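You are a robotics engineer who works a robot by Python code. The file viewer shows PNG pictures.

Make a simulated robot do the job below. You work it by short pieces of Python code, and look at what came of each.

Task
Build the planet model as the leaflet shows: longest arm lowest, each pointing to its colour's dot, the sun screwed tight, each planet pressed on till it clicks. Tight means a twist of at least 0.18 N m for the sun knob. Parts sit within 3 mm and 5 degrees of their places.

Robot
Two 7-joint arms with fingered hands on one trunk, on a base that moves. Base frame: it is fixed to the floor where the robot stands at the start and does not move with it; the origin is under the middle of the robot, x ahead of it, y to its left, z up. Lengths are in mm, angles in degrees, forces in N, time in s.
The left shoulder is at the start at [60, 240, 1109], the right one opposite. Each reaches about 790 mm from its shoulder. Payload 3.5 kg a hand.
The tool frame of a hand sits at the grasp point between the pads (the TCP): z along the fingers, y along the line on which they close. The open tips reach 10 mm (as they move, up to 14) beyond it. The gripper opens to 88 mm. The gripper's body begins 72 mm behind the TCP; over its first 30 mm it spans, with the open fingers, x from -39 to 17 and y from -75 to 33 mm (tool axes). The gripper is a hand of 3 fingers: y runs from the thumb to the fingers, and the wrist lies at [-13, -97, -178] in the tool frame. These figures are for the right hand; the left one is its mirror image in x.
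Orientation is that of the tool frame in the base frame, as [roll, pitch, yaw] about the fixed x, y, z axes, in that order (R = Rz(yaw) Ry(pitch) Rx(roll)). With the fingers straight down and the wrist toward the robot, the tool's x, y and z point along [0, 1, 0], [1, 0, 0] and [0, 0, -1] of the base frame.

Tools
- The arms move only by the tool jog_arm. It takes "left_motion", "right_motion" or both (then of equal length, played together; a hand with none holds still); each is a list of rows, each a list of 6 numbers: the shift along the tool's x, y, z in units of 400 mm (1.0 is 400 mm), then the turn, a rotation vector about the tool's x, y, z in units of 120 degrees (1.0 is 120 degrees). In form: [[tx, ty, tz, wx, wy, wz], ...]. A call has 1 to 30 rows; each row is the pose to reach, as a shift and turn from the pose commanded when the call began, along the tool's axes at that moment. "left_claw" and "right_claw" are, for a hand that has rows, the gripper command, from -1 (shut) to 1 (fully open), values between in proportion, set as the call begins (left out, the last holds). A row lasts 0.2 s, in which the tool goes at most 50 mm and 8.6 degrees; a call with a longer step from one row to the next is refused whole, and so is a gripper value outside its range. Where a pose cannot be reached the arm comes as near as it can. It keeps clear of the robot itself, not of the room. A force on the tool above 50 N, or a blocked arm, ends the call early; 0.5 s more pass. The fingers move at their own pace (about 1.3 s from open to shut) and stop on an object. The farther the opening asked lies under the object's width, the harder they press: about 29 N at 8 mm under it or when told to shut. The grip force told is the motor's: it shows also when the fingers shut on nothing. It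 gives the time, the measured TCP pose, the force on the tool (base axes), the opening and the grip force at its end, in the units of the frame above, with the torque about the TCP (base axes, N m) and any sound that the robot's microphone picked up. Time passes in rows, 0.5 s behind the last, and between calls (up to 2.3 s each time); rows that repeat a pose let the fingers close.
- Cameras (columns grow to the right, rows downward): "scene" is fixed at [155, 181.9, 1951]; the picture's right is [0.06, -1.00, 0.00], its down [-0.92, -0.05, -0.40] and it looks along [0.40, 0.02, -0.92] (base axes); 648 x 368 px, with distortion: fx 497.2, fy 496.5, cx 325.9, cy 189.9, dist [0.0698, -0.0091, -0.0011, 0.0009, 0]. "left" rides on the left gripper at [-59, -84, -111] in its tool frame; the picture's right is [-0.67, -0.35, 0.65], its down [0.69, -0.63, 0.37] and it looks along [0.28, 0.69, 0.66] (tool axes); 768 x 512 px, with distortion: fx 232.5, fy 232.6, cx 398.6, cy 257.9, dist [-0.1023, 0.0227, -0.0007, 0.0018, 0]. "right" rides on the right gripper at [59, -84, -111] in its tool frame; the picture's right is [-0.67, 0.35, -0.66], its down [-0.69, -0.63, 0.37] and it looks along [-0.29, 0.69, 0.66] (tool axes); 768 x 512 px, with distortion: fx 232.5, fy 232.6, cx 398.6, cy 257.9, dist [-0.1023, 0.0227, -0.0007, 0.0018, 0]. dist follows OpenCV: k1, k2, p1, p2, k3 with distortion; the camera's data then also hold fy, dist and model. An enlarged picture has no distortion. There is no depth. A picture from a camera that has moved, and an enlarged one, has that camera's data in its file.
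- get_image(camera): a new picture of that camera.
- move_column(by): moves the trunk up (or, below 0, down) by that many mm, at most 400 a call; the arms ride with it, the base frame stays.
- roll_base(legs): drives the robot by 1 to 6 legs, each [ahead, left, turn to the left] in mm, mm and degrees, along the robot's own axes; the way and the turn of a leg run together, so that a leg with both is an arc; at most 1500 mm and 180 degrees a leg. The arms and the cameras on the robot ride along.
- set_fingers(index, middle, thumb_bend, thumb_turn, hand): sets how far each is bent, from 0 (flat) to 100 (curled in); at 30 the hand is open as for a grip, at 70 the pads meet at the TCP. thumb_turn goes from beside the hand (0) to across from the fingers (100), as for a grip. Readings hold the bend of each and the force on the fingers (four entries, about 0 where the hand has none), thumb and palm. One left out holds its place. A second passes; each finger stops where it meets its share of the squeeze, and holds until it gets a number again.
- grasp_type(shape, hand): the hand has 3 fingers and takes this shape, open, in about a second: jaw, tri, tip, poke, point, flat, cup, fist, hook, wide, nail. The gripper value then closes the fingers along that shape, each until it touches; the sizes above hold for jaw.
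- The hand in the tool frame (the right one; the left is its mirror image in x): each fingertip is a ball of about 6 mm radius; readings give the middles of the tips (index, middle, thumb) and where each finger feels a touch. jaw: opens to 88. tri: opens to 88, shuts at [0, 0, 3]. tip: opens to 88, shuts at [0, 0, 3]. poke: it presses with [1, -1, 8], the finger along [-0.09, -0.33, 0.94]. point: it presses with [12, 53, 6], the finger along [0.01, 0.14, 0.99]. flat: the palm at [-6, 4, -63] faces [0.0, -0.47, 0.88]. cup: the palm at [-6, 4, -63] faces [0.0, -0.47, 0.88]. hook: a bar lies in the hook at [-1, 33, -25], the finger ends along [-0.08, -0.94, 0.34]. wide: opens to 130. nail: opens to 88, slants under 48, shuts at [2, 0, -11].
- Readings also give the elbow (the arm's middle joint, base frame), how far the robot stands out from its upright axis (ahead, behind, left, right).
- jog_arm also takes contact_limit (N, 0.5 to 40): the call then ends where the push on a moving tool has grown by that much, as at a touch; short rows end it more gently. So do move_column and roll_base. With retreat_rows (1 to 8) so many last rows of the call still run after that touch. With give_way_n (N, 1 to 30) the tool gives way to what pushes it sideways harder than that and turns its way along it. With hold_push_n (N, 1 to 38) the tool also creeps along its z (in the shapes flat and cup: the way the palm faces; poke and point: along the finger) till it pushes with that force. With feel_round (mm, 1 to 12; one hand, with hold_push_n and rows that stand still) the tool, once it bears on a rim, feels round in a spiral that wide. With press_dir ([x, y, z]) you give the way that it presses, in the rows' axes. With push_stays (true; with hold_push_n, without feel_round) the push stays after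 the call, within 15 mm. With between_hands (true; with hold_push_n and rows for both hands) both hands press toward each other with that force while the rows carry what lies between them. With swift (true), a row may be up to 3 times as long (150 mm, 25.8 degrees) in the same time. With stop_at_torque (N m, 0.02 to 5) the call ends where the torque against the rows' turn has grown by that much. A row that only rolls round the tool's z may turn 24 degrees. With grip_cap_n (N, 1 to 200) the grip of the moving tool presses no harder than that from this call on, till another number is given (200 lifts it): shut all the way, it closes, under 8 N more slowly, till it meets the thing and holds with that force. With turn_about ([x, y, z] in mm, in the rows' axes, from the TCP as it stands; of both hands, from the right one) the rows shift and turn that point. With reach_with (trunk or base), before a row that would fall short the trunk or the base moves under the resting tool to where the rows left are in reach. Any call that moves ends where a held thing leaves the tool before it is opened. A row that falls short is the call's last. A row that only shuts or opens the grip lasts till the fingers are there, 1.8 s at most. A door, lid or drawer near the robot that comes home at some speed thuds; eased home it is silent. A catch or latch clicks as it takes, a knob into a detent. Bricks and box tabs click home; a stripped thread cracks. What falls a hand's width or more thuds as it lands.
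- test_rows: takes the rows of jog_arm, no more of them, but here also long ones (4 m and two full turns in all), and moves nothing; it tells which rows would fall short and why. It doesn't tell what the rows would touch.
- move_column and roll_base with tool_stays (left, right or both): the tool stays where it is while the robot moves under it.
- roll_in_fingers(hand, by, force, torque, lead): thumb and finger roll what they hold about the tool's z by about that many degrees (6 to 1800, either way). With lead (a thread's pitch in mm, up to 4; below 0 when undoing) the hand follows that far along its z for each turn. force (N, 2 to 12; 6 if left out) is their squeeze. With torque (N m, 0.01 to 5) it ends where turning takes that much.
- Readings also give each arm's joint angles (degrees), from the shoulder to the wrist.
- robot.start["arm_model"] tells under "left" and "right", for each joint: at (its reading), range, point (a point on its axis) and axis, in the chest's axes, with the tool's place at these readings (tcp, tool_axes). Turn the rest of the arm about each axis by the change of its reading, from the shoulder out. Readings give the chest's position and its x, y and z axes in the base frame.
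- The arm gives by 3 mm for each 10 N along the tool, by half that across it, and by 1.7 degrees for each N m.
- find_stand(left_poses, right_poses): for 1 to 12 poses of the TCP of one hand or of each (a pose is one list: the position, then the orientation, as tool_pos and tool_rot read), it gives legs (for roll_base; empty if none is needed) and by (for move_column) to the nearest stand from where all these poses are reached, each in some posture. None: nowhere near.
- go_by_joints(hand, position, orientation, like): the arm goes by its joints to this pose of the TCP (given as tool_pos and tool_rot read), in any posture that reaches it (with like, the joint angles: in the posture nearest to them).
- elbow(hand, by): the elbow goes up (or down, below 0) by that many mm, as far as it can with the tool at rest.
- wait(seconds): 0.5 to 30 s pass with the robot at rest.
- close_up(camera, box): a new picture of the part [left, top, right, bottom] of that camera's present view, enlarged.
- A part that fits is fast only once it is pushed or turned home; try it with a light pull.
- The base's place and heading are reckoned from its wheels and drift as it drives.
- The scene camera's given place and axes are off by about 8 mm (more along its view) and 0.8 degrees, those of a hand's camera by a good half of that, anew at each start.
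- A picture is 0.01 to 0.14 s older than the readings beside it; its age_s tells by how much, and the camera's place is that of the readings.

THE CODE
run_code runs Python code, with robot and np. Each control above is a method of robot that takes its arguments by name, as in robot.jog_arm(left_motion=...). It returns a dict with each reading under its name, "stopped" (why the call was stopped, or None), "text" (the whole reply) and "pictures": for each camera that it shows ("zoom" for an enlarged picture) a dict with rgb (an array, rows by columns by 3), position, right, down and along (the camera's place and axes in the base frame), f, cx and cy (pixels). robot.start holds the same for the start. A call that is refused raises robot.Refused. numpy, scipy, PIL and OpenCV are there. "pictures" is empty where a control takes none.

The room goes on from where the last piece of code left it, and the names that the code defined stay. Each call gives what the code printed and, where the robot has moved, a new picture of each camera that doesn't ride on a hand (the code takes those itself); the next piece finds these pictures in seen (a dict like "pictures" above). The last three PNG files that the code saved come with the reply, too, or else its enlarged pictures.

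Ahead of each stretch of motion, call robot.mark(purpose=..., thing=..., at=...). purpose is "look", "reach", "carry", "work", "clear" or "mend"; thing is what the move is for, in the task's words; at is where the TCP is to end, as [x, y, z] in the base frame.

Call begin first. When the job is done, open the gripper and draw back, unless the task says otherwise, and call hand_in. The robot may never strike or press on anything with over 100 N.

Request:
begin()

```text
The code runs in /workdir/runs/start0.
clock: 0.0
left_tool_pos: [356.1, 450.5, 1204.9]
left_tool_rot: [180.0, 0.0, 90.0]
left_force: [0.7, -0.2, 0.9]
left_torque: [-0.03, -0.01, -0.03]
left_gripper_width: 87.5
left_finger_force: 0.0
left_shape: jaw
left_bend: [30.0, 30.0, 30.0, 97.0]
left_finger forces: [0.1, 0.1, 0.1, 0.0, 0.1, 0.0]
left_fingertips: [[-4.9, 48.8, 2.5], [9.2, 49.5, 2.7], [0.2, -49.7, 0.7]]
left_joint angles: [-13.2, 97.9, 74.0, 104.6, 144.8, -126.0, 65.4]
left_elbow: [74.9, 534.6, 1175.8]
right_tool_pos: [339.8, 35.8, 1185.8]
right_tool_rot: [-179.9, 0.0, 90.0]
right_force: [-0.3, -0.1, 0.0]
right_torque: [-0.02, 0.0, 0.0]
right_gripper_width: 87.6
right_finger_force: 0.2
right_shape: jaw
right_bend: [30.0, 30.0, 30.0, 97.0]
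right_finger forces: [0.0, 0.0, 0.0, 0.0, 0.0, 0.0]
right_fingertips: [[4.3, 49.6, 2.1], [-8.8, 50.2, 3.1], [-0.9, -50.2, 1.0]]
right_joint angles: [144.3, 43.2, -73.2, 112.8, -115.7, 115.3, -116.2]
right_elbow: [284.8, -262.2, 1363.8]
trunk travel left (down, up): [-193.0, 262.0]
robot x, y, heading: [-0.6, -3.3, 0.3]
stands out: [419.0, 230.0, 601.0, 319.0]
chest position: [26.9, 2.6, 1113.3]
chest axes: [[0.9831, -0.0003, -0.1829], [0.0, 1.0, -0.0017], [0.1829, 0.0017, 0.9831]]
at 0 s; pictures: scene
```

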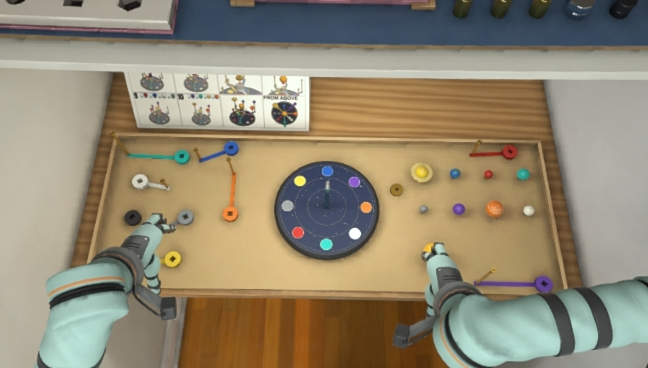

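```python
import numpy as np, os
from PIL import Image
print(robot.start.keys())
print(robot.start['arm_model'])
def save(p,name):
    Image.fromarray(np.asarray(p['rgb']).astype(np.uint8)).save(name)
r=robot.close_up(camera='scene',box=[115,60,320,140])
print(r['text'])
p=r['pictures']['zoom']; print({k:v for k,v in p.items() if k!='rgb'}, p['rgb'].shape)
save(p,'leaf.png')
r=robot.get_image(camera='left'); save(r['pictures']['left'],'l.png')
r=robot.get_image(camera='right'); save(r['pictures']['right'],'r.png')
print({k:v for k,v in r['pictures']['right'].items() if k!='rgb'})
print({k:v for k,v in robot.start['pictures']['scene'].items() if k!='rgb'})
```

```text
dict_keys(['stopped', 'text', 'clock', 'left_tool_pos', 'left_tool_rot', 'left_force', 'left_torque', 'left_gripper_width', 'left_finger_force', 'left_shape', 'left_bend', 'left_finger forces', 'left_fingertips', 'left_joint angles', 'left_elbow', 'right_tool_pos', 'right_tool_rot', 'right_force', 'right_torque', 'right_gripper_width', 'right_finger_force', 'right_shape', 'right_bend', 'right_finger forces', 'right_fingertips', 'right_joint angles', 'right_elbow', 'trunk travel left (down, up)', 'robot x, y, heading', 'stands out', 'chest position', 'chest axes', 'pictures', 'arm_model'])
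{'left': {'at': [-13.24, 97.92, 74.03, 104.57, 144.81, -126.0, 65.4], 'range': [[-66.0, 170.0], [-23.0, 147.0], [-147.0, 147.0], [2.0, 144.0], [-164.0, 164.0], [-164.0, 164.0], [-172.0, 172.0]], 'point': [[37.2, 171.1, 1.1], [32.6, 238.4, 1.7], [29.3, 327.7, 14.7], [35.3, 533.0, 70.0], [81.4, 527.6, 154.0], [174.2, 459.0, 310.4], [214.8, 459.1, 273.4]], 'axis': [[0.001, -0.9548, -0.2971], [0.9739, 0.0684, -0.2165], [0.0375, -0.9889, -0.1435], [0.8747, 0.1019, -0.4738], [-0.4771, 0.353, -0.8048], [-0.9002, -0.3597, -0.2456], [-0.7388, -0.0018, 0.674]], 'slides': [False, False, False, False, False, False, False], 'tcp': [302.2, 446.7, 153.5], 'tool_axes': [[0.0001, 1.0, 0.0029], [0.9829, -0.0007, 0.1844], [0.1844, 0.0028, -0.9829]]}, 'right': {'at': [144.34, 43.2, -73.16, 112.76, -115.66, 115.34, -116.23], 'range': [[-66.0, 170.0], [-23.0, 147.0], [-147.0, 147.0], [2.0, 144.0], [-164.0, 164.0], [-164.0, 164.0], [-172.0, 172.0]], 'point': [[37.3, -174.9, 0.6], [48.9, -231.7, 35.0], [96.1, -250.1, 109.8], [206.4, -265.2, 291.1], [202.6, -170.5, 306.2], [164.9, 19.1, 286.0], [205.4, 19.2, 248.9]], 'axis': [[-0.0004, -0.9558, 0.2939], [0.8138, -0.1711, -0.5554], [0.5221, -0.2045, 0.828], [-0.8528, -0.1155, 0.5093], [-0.1941, 0.9755, -0.104], [-0.1557, 0.3848, -0.9098], [0.7378, 0.0024, -0.675]], 'slides': [False, False, False, False, False, False, False], 'tcp': [292.6, 32.3, 129.0], 'tool_axes': [[-0.001, 1.0, 0.0025], [0.9831, 0.0005, 0.183], [0.183, 0.0027, -0.9831]]}}
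3.20 times; it has an f, cx and cy of its own
{'position': array([ 155. ,  181.9, 1951. ]), 'right': array([ 0.0579, -0.9983,  0.    ]), 'down': array([-0.9161, -0.0531, -0.3975]), 'along': array([ 0.3969,  0.023 , -0.9176]), 'f': 1590.6, 'cx': 666.8, 'cy': 471.7, 'age_s': 0.038} (372, 648, 3)
{'position': array([ 256.5,   94. , 1294.2]), 'right': array([ 0.3516, -0.6692,  0.6546]), 'down': array([-0.6293, -0.6867, -0.364 ]), 'along': array([ 0.6931, -0.284 , -0.6626]), 'f': 232.5, 'cx': 398.6, 'cy': 257.9, 'fy': 232.6, 'dist': array([-0.1023,  0.0227, -0.0007,  0.0018,  0.    ]), 'model': 'radial', 'age_s': 0.044}
{'position': array([ 155. ,  181.9, 1951. ]), 'right': array([ 0.0579, -0.9983,  0.    ]), 'down': array([-0.9161, -0.0531, -0.3975]), 'along': array([ 0.3969,  0.023 , -0.9176]), 'f': 497.2, 'cx': 325.9, 'cy': 189.9, 'fy': 496.5, 'dist': array([ 0.0698, -0.0091, -0.0011,  0.0009,  0.    ]), 'model': 'radial', 'age_s': 0.038}
at 0 s; pictures: leaf.png, l.png, r.png
```

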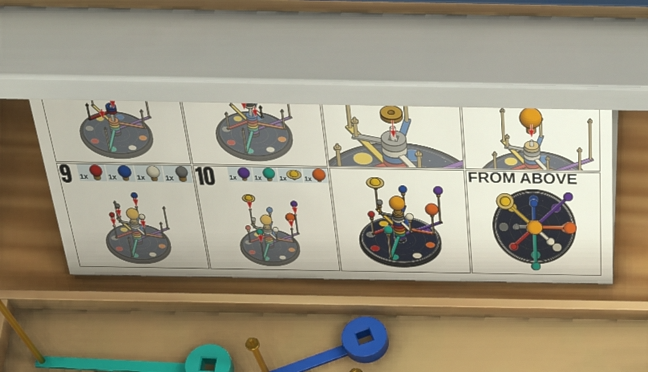

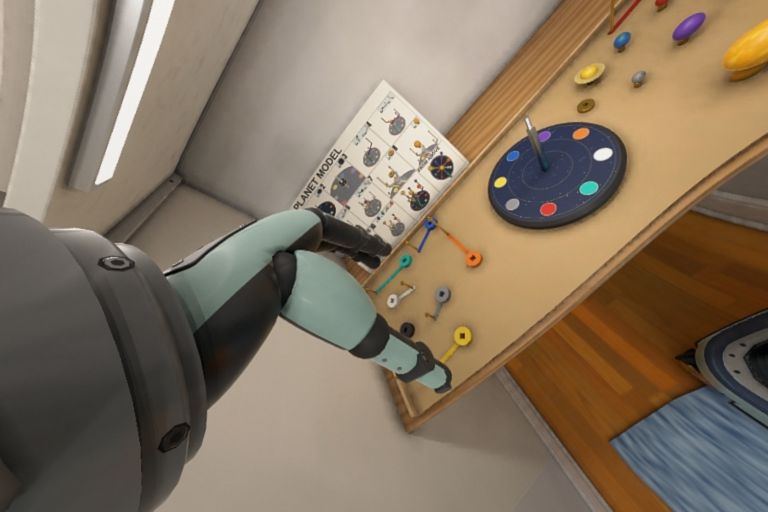

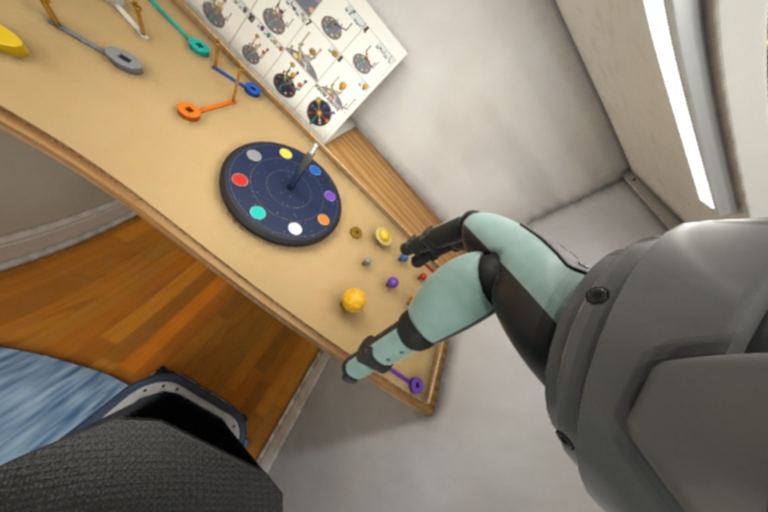

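```python
def zoom(cam,box,name=None,scale=1):
    r=robot.close_up(camera=cam,box=[int(b) for b in box])
    p=r['pictures']['zoom']
    if name:
        im=Image.fromarray(np.asarray(p['rgb']).astype(np.uint8))
        if scale!=1: im=im.resize((int(im.width*scale),int(im.height*scale)),Image.LANCZOS)
        im.save(name)
    return p
p=zoom('left',[285,75,475,245],'a.png',1.5); print(p['rgb'].shape,p['f'])
p=zoom('left',[300,120,400,220],'b.png',1.5); print(p['rgb'].shape,p['f'])
p=zoom('left',[360,80,470,190],'c.png',1.5); print(p['rgb'].shape,p['f'])
```

```text
(512, 768, 3) 640.5
(512, 768, 3) 1106.9
(512, 768, 3) 981.9
at 0 s; pictures: a.png, b.png, c.png
```

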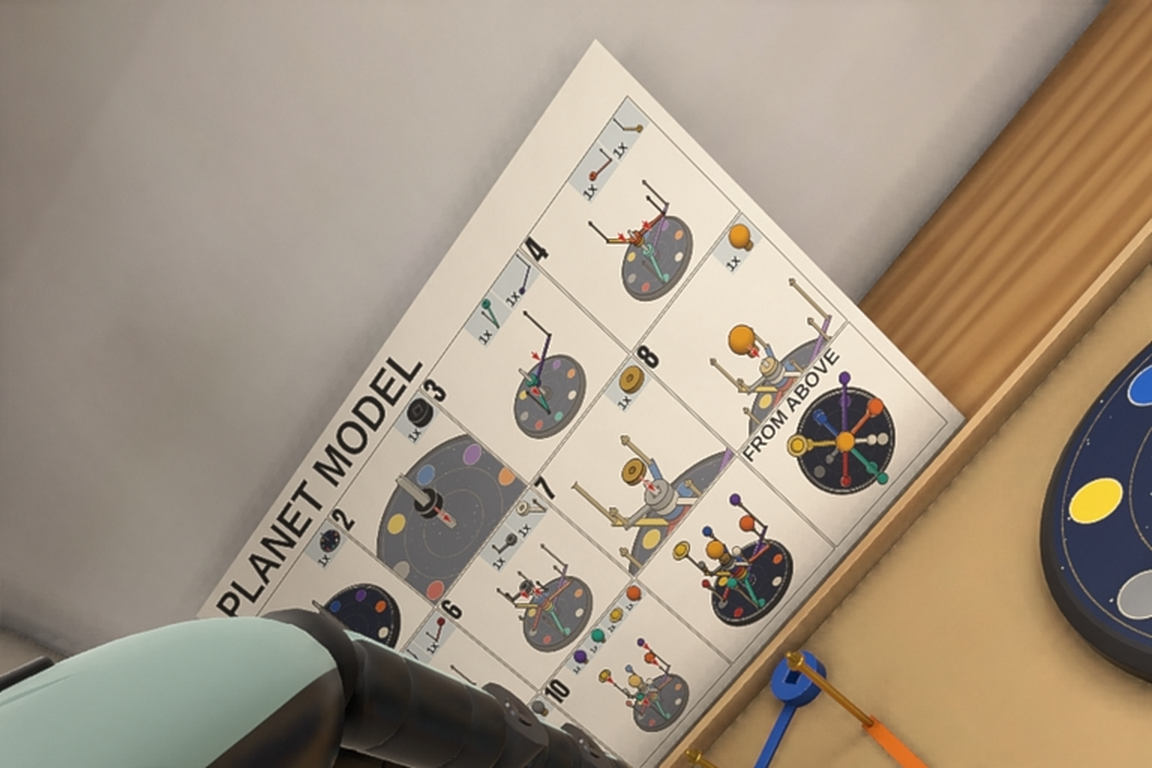

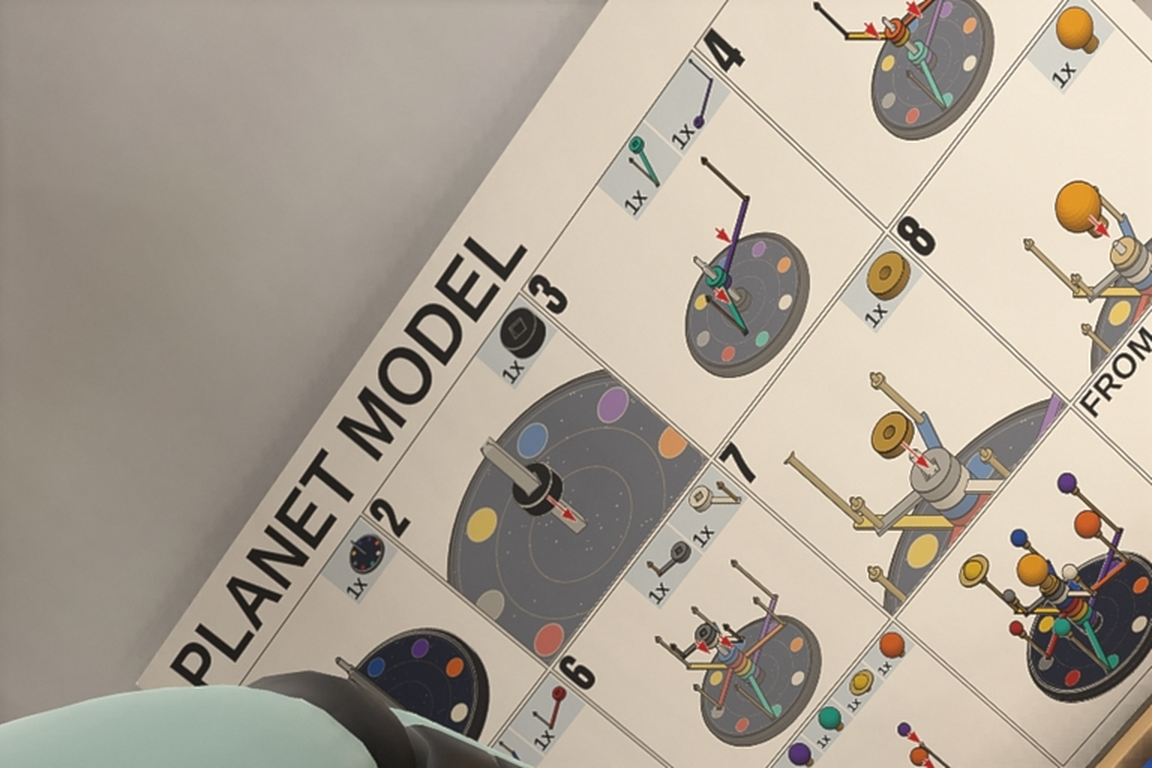

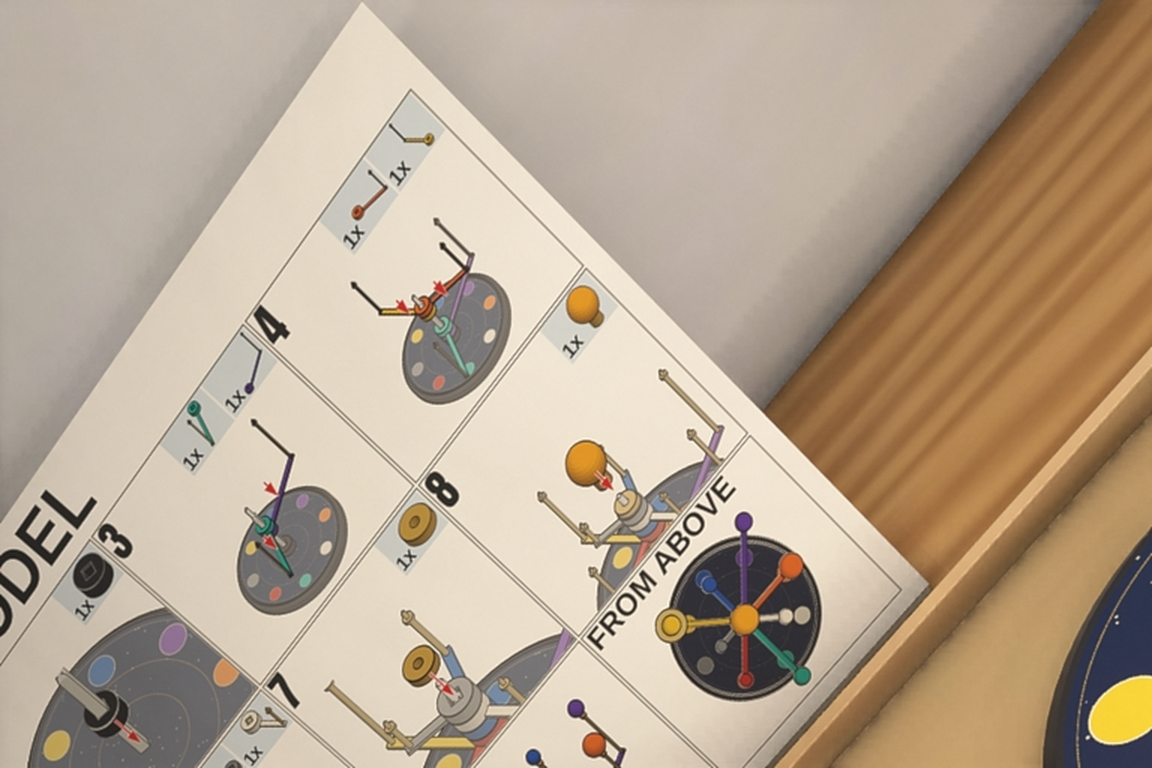

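```python
p1=zoom('scene',[105,125,265,280],'a.png',2); print(p1['rgb'].shape,p1['f'])
p2=zoom('scene',[265,150,410,270],'b.png',2); print(p2['rgb'].shape,p2['f'])
p3=zoom('scene',[380,130,570,300],'c.png',2); print(p3['rgb'].shape,p3['f'])
```

```text
(372, 648, 3) 1194.7
(372, 648, 3) 1542.0
(372, 648, 3) 1090.2
at 0 s; pictures: a.png, b.png, c.png
```

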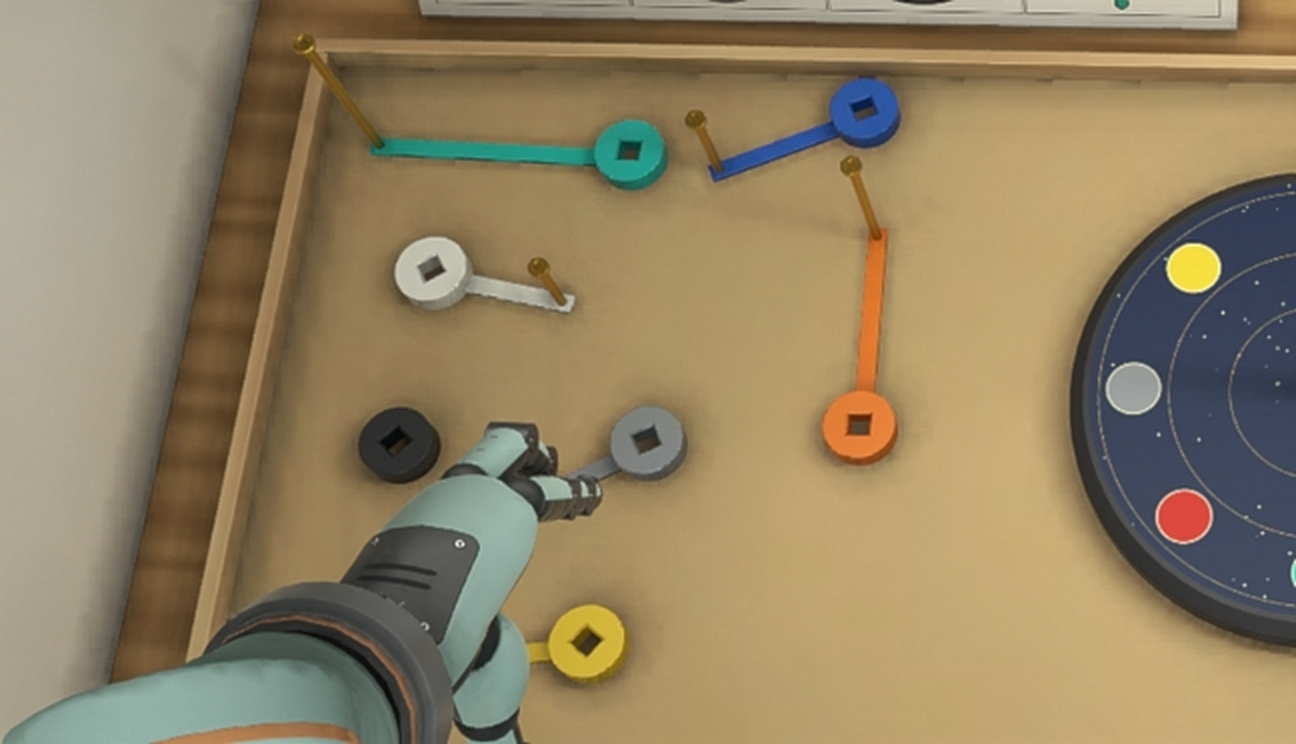

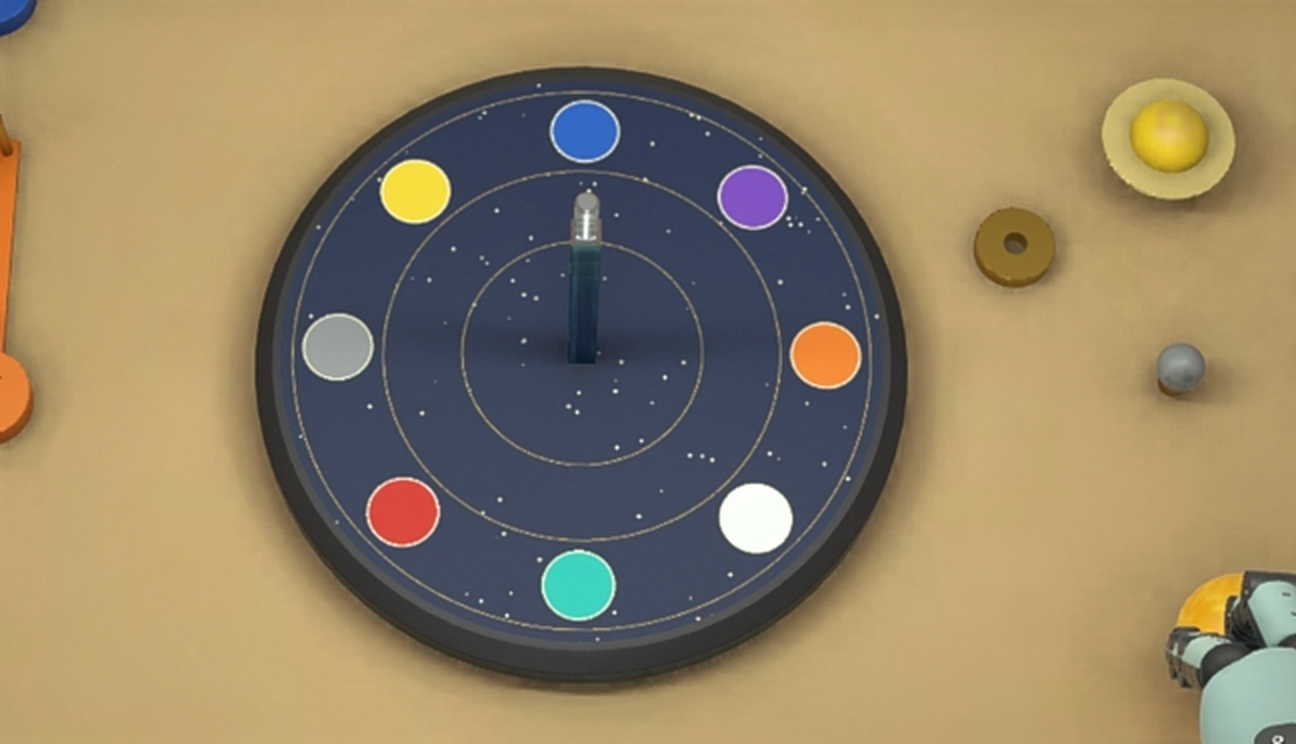

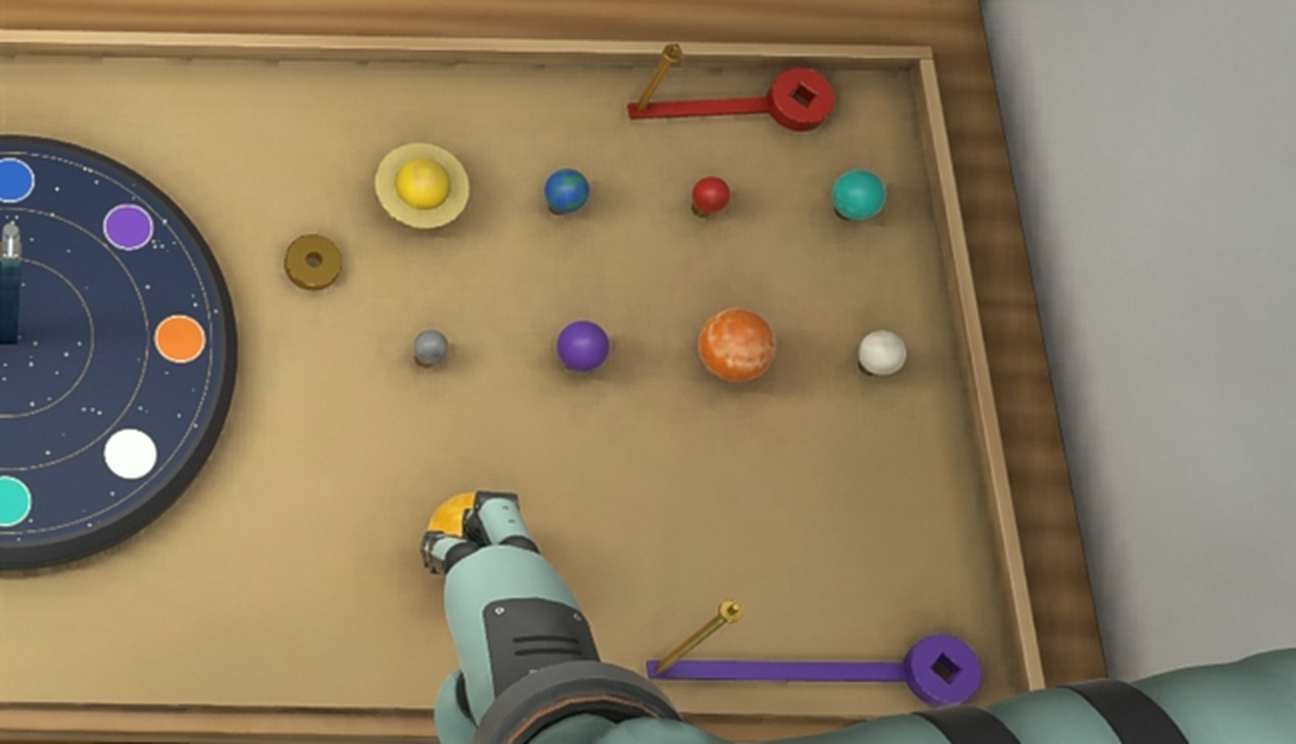

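```python
import cv2
from scipy.spatial.transform import Rotation as Rot
def ray(p,u,v):
    if 'dist' in p and p.get('dist') is not None and np.any(p['dist']):
        K=np.array([[p['f'],0,p['cx']],[0,p.get('fy',p['f']),p['cy']],[0,0,1]])
        xy=cv2.undistortPointsIter(np.array([[[u,v]]],float),K,np.array(p['dist'],float),None,None,(3,100,1e-9))[0,0]
    else:
        xy=[(u-p['cx'])/p['f'],(v-p['cy'])/p['f']]
    d=xy[0]*p['right']+xy[1]*p['down']+p['along']
    return np.array(p['position'],float),d/np.linalg.norm(d)
def proj(p,X):
    X=np.asarray(X,float)-p['position']
    c=np.stack([X@p['right'],X@p['down'],X@p['along']],-1)
    x=c[...,0]/c[...,2];y=c[...,1]/c[...,2]
    if 'dist' in p and p.get('dist') is not None:
        k1,k2,q1,q2,k3=p['dist'];r2=x*x+y*y;s=1+k1*r2+k2*r2*r2
        x,y=x*s+2*q1*x*y+q2*(r2+2*x*x),y*s+q1*(r2+2*y*y)+2*q2*x*y
    return np.stack([p['f']*x+p['cx'],p.get('fy',p['f'])*y+p['cy']],-1)
def tri(rs):
    A=np.zeros((3,3));b=np.zeros(3)
    for o,d in rs:
        M=np.eye(3)-np.outer(d,d);A+=M;b+=M@o
    X=np.linalg.solve(A,b)
    return X,[round(float(np.linalg.norm(np.cross(X-o,d))),2) for o,d in rs]
def onz(r,z):
    o,d=r;return o+d*(z-o[2])/d[2]
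np.set_printoptions(precision=2,suppress=True,linewidth=150)
zl=zoom('left',[480,105,640,235],'a.png',1.5)
zr=zoom('right',[210,130,350,255],'b.png',1.5)
zs=zoom('scene',[270,155,385,265],'c.png',2)
for z in (zl,zr,zs): print({k:v for k,v in z.items() if k!='rgb'})
```

```text
{'position': array([ 270.7,  392.7, 1317.4]), 'right': array([-0.35, -0.67, -0.65]), 'down': array([-0.63,  0.69, -0.37]), 'along': array([ 0.69,  0.28, -0.66]), 'f': 806.3, 'cx': -226.1, 'cy': 592.3, 'age_s': 0.046}
{'position': array([ 256.5,   94. , 1294.2]), 'right': array([ 0.35, -0.67,  0.65]), 'down': array([-0.63, -0.69, -0.36]), 'along': array([ 0.69, -0.28, -0.66]), 'f': 866.0, 'cx': 862.2, 'cy': 522.9, 'age_s': 0.044}
{'position': array([ 155. ,  181.9, 1951. ]), 'right': array([ 0.06, -1.  ,  0.  ]), 'down': array([-0.92, -0.05, -0.4 ]), 'along': array([ 0.4 ,  0.02, -0.92]), 'f': 1680.7, 'cx': 318.5, 'cy': 118.1, 'age_s': 0.038}
at 0 s; pictures: a.png, b.png, c.png
```

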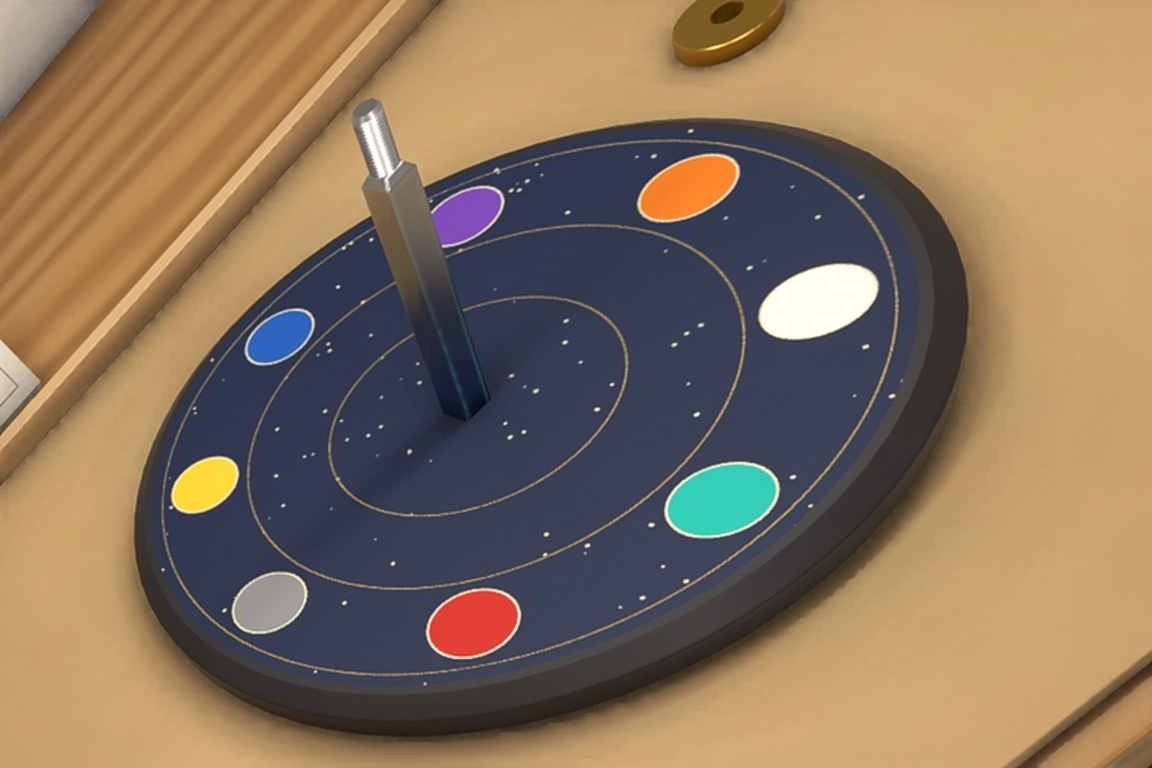

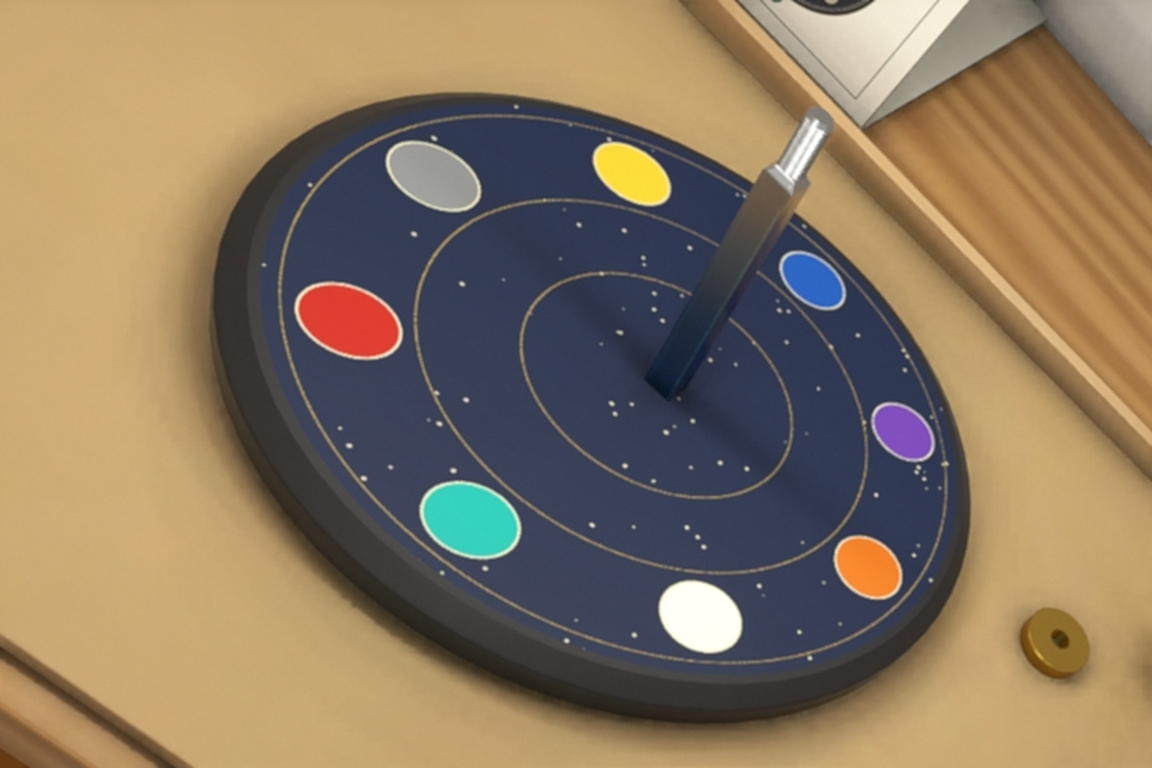

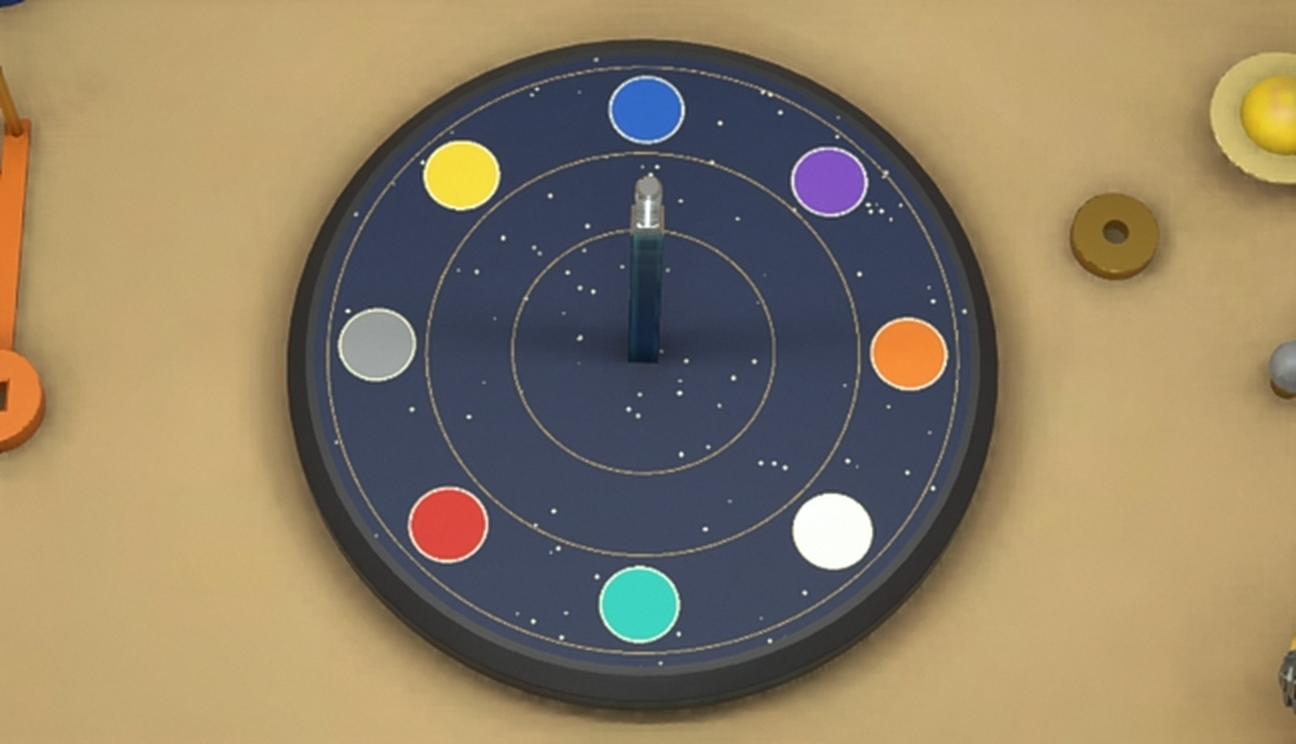

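```python
def us(U,s): return ((U[0]+.5)/s-.5,(U[1]+.5)/s-.5)
DL=dict(blue=(280,336),purple=(466,215),orange=(689,188),white=(819,301),teal=(722,499),red=(474,623),grey=(270,603),yellow=(205,484),tip=(367,109),wash=(727,12))
DR=dict(blue=(812,280),purple=(903,432),orange=(868,567),white=(700,616),teal=(470,519),red=(349,320),grey=(433,176),yellow=(632,173),tip=(819,118),wash=(1059,638))
DS=dict(blue=(646,109),purple=(829,181),orange=(909,354),white=(833,531),teal=(639,604),red=(448,524),grey=(377,344),yellow=(461,175),tip=(648,186),wash=(1115,232))
for k in DL:
    a=ray(zl,*us(DL[k],1.5));b=ray(zr,*us(DR[k],1.5));c=ray(zs,*us(DS[k],2))
    print(k,tri([a,b]),tri([a,b,c]))
```

```text
blue (array([663.73, 210.18, 910.15]), [0.96, 0.96]) (array([655.15, 209.65, 915.76]), [4.75, 1.69, 4.71])
purple (array([638.44, 146.07, 911.99]), [0.67, 0.67]) (array([631.21, 146.29, 916.7 ]), [4.26, 1.5, 4.62])
orange (array([577.25, 117.52, 911.91]), [0.49, 0.49]) (array([570.9 , 117.83, 916.12]), [4.33, 1.78, 5.33])
white (array([513.48, 140.36, 911.91]), [0.21, 0.21]) (array([508.42, 140.36, 915.28]), [3.82, 2.19, 5.36])
teal (array([485.72, 201.42, 910.28]), [0.03, 0.03]) (array([480.91, 201.14, 913.56]), [3.53, 2.6, 5.37])
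red (array([510.08, 265.54, 908.27]), [0.02, 0.02]) (array([504.65, 264.67, 912.26]), [3.64, 2.71, 5.26])
grey (array([572.46, 295.09, 907.41]), [0.38, 0.38]) (array([565.53, 293.59, 912.56]), [4.16, 2.43, 4.98])
yellow (array([636.25, 271.83, 908.8 ]), [0.72, 0.72]) (array([627.54, 270.53, 914.84]), [4.67, 2.32, 4.87])
tip (array([ 574.84,  205.58, 1040.47]), [2.1, 2.1]) (array([ 568.6 ,  204.75, 1043.33]), [5.29, 0.9, 4.64])
wash (array([631.2 ,  48.19, 899.79]), [0.83, 0.83]) (array([624.26,  48.96, 904.08]), [4.71, 1.27, 5.62])
at 0 s; pictures: none, as the robot has not moved
```

```python
za=zoom('left',[365,210,495,370],'a.png',1.5)
zb=zoom('right',[30,0,270,130],'b.png',1.5)
zc=zoom('left',[560,0,768,120],'c.png',1.5)
```

```text
at 0 s; pictures: a.png, b.png, c.png
```

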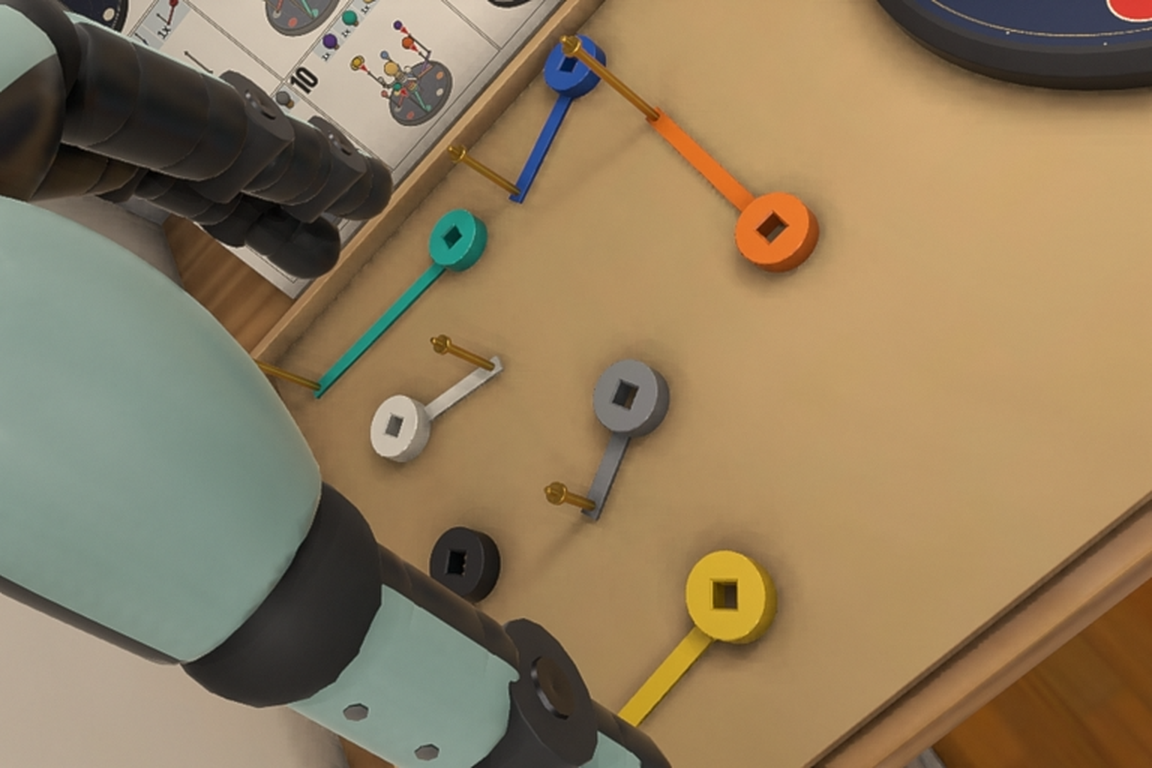

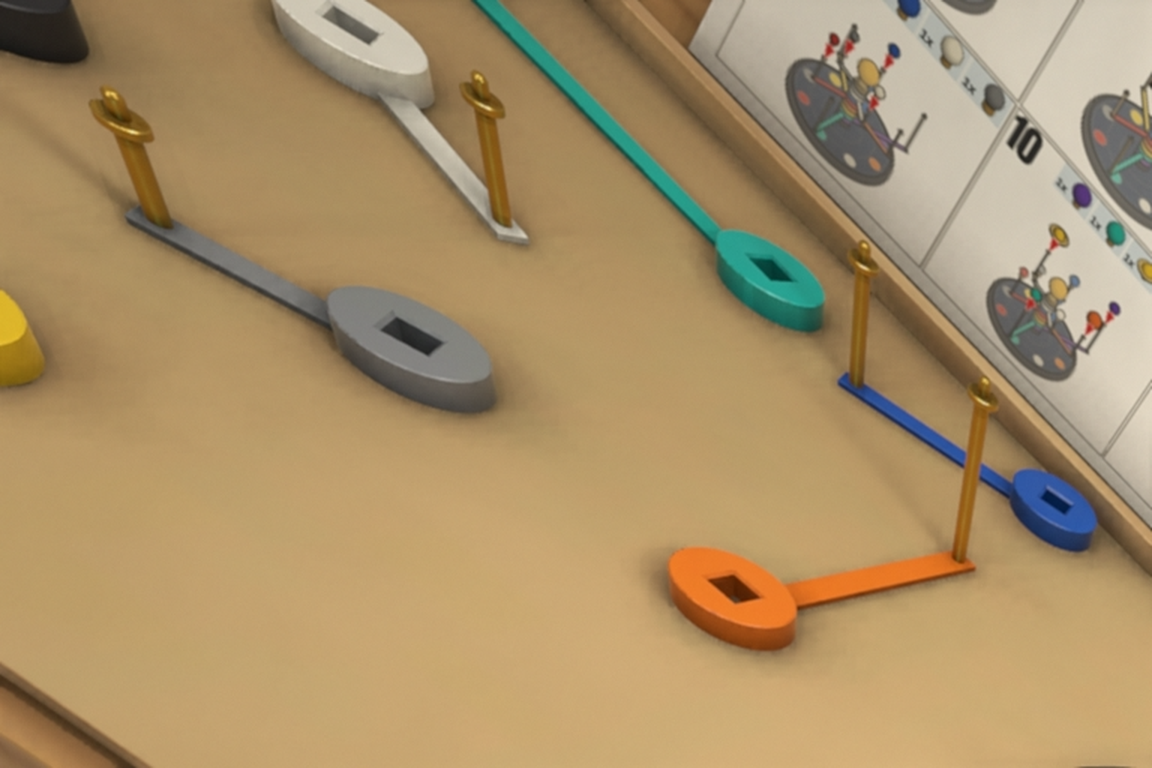

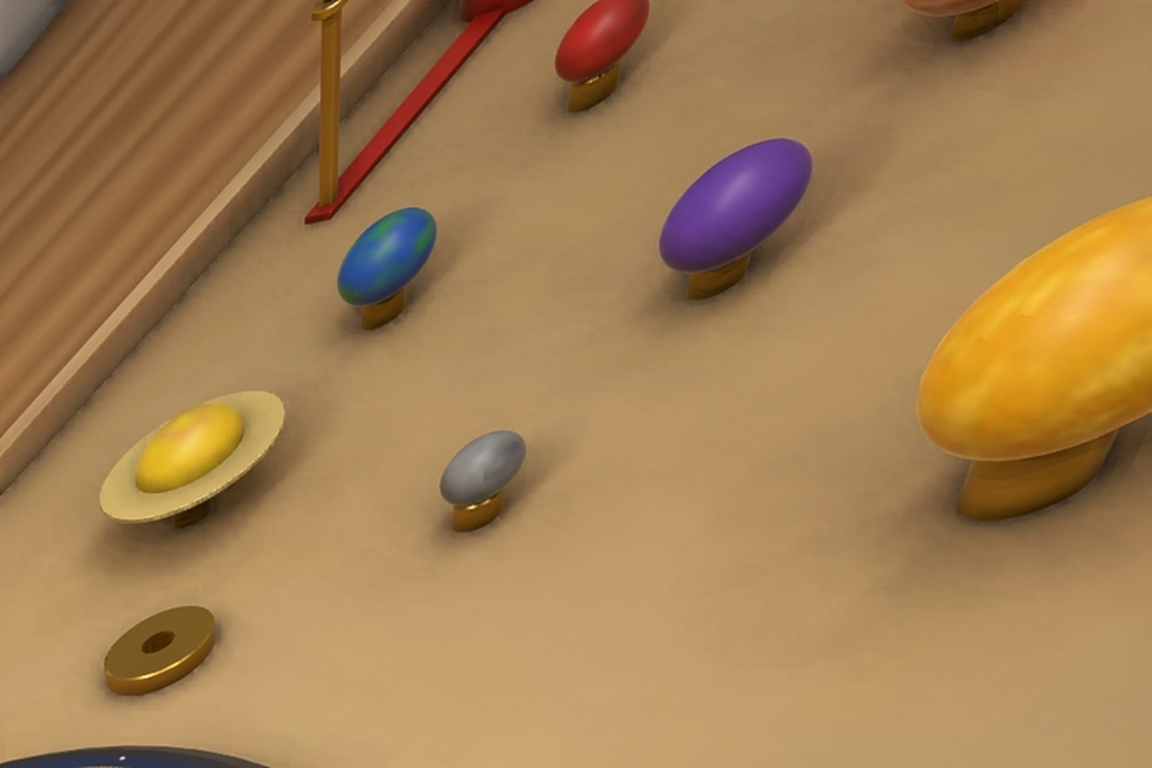

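```python
import pickle, copy
from scipy.optimize import least_squares
CAL={c:np.zeros(6) for c in ('scene','left','right')}   # rotvec(rad, cam axes), shift (mm, cam axes)
def camR(p): 
    M=np.stack([p['right'],p['down'],p['along']],1); U,_,Vt=np.linalg.svd(M); return U@Vt
def fix(p,cal=None):
    cal=(CAL if cal is None else cal)[p['cam']]
    q=dict(p); R0=p['R0']; R=R0@Rot.from_rotvec(cal[:3]).as_matrix()
    q['position']=p['pos0']+R0@cal[3:]
    V=p.get('V',np.eye(3)); R=R@V
    q['right'],q['down'],q['along']=R[:,0],R[:,1],R[:,2]
    return q
def tag(p,cam):
    p=dict(p); p['cam']=cam; p['R0']=camR(p); p['pos0']=np.array(p['position'],float); return fix(p)
def full(cam): return tag(robot.get_image(camera=cam)['pictures'][cam],cam)
def zoom(cam,box,name=None,scale=1):
    p=tag(robot.close_up(camera=cam,box=[int(round(b)) for b in box])['pictures']['zoom'],cam)
    if name: savep(p['rgb'],name,scale)
    return p
def savep(rgb,name,scale=1):
    im=Image.fromarray(np.asarray(rgb).astype(np.uint8))
    if scale!=1: im=im.resize((int(im.width*scale),int(im.height*scale)),Image.LANCZOS)
    im.save(name)
def zoom_at(cam,X,rad,fp=None):
    fp=fp or full(cam); X=np.array(X,float)
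    d=X-fp['position']; d/=np.linalg.norm(d); a=np.cross(d,[0.1,0.2,1]);a/=np.linalg.norm(a);b=np.cross(d,a)
    t=np.linspace(0,2*np.pi,16,endpoint=False)
    uv=proj(fp,X+rad*(np.cos(t)[:,None]*a+np.sin(t)[:,None]*b))
    H,W=fp['rgb'].shape[:2]
    lo=np.clip(uv.min(0),0,[W-10,H-10]);hi=np.clip(uv.max(0),lo+10,[W,H])
    return zoom(cam,[lo[0],lo[1],hi[0],hi[1]])
def upright(p,X,rad,n=600,up=(0,0,1)):
    X=np.array(X,float); d=X-p['position']; D=np.linalg.norm(d); d/=D
    r=np.cross(d,up); r/=np.linalg.norm(r); dn=np.cross(d,r)
    f=n/2*D/rad; c=(n-1)/2
    uu,vv=np.meshgrid(np.arange(n),np.arange(n))
    P=p['position']+d+((uu-c)/f)[...,None]*r+((vv-c)/f)[...,None]*dn
    m=proj(p,P).astype(np.float32)
    q={k:v for k,v in p.items() if k not in('dist','fy')}
    q['rgb']=cv2.remap(np.asarray(p['rgb']).astype(np.uint8),m[...,0],m[...,1],cv2.INTER_CUBIC)
    Rp=np.stack([p['right'],p['down'],p['along']],1)
    q['V']=p.get('V',np.eye(3))@Rp.T@np.stack([r,dn,d],1)
    q.update(right=r,down=dn,along=d,f=f,cx=c,cy=c)
    return q
def view(cam,X,rad,n=600,fp=None,up=(0,0,1)):
    return upright(zoom_at(cam,X,rad*1.1,fp),X,rad,n,up)
def ortho(p,C,half,s):
    # top view on plane z=C[2]; picture up = +x, right = -y ; s px/mm
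    n=int(2*half*s); c=(n-1)/2
    uu,vv=np.meshgrid(np.arange(n),np.arange(n))
    P=np.stack([C[0]-(vv-c)/s,C[1]-(uu-c)/s,np.full(uu.shape,C[2])],-1)
    m=proj(p,P).astype(np.float32)
    return cv2.remap(np.asarray(p['rgb']).astype(np.uint8),m[...,0],m[...,1],cv2.INTER_CUBIC)
def tile(ims,name,cols=3):
    ims=[np.asarray(i['rgb'] if isinstance(i,dict) else i).astype(np.uint8) for i in ims]
    h=max(i.shape[0] for i in ims);w=max(i.shape[1] for i in ims);rows=-(-len(ims)//cols)
    o=np.zeros((rows*h,min(cols,len(ims))*w,3),np.uint8)
    for k,i in enumerate(ims): o[k//cols*h:k//cols*h+i.shape[0],k%cols*w:k%cols*w+i.shape[1]]=i
    Image.fromarray(o).save(name)
zl,zr,za,zc=[tag(z,c) for z,c in((zl,'left'),(zr,'right'),(za,'left'),(zc,'left'))]
zb=tag(zb,'right'); zs,p1,p2,p3=[tag(z,'scene') for z in (zs,p1,p2,p3)]
F0={c:full(c) for c in CAL}
vl=view('left',[574,205,1022],25,fp=F0['left']); vr=view('right',[574,205,1022],25,fp=F0['right'])
tile([vl,vr],'a.png')
v1=view('right',[560,420,905],40,fp=F0['right']); v2=view('left',[560,420,905],40,fp=F0['left'])
tile([v1,v2],'b.png')
v3=view('right',[465,-20,920],50,fp=F0['right']); v4=view('right',[600,-60,920],90,fp=F0['right'])
tile([v3,v4],'c.png')
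```

```text
at 0 s; pictures: a.png, b.png, c.png
```

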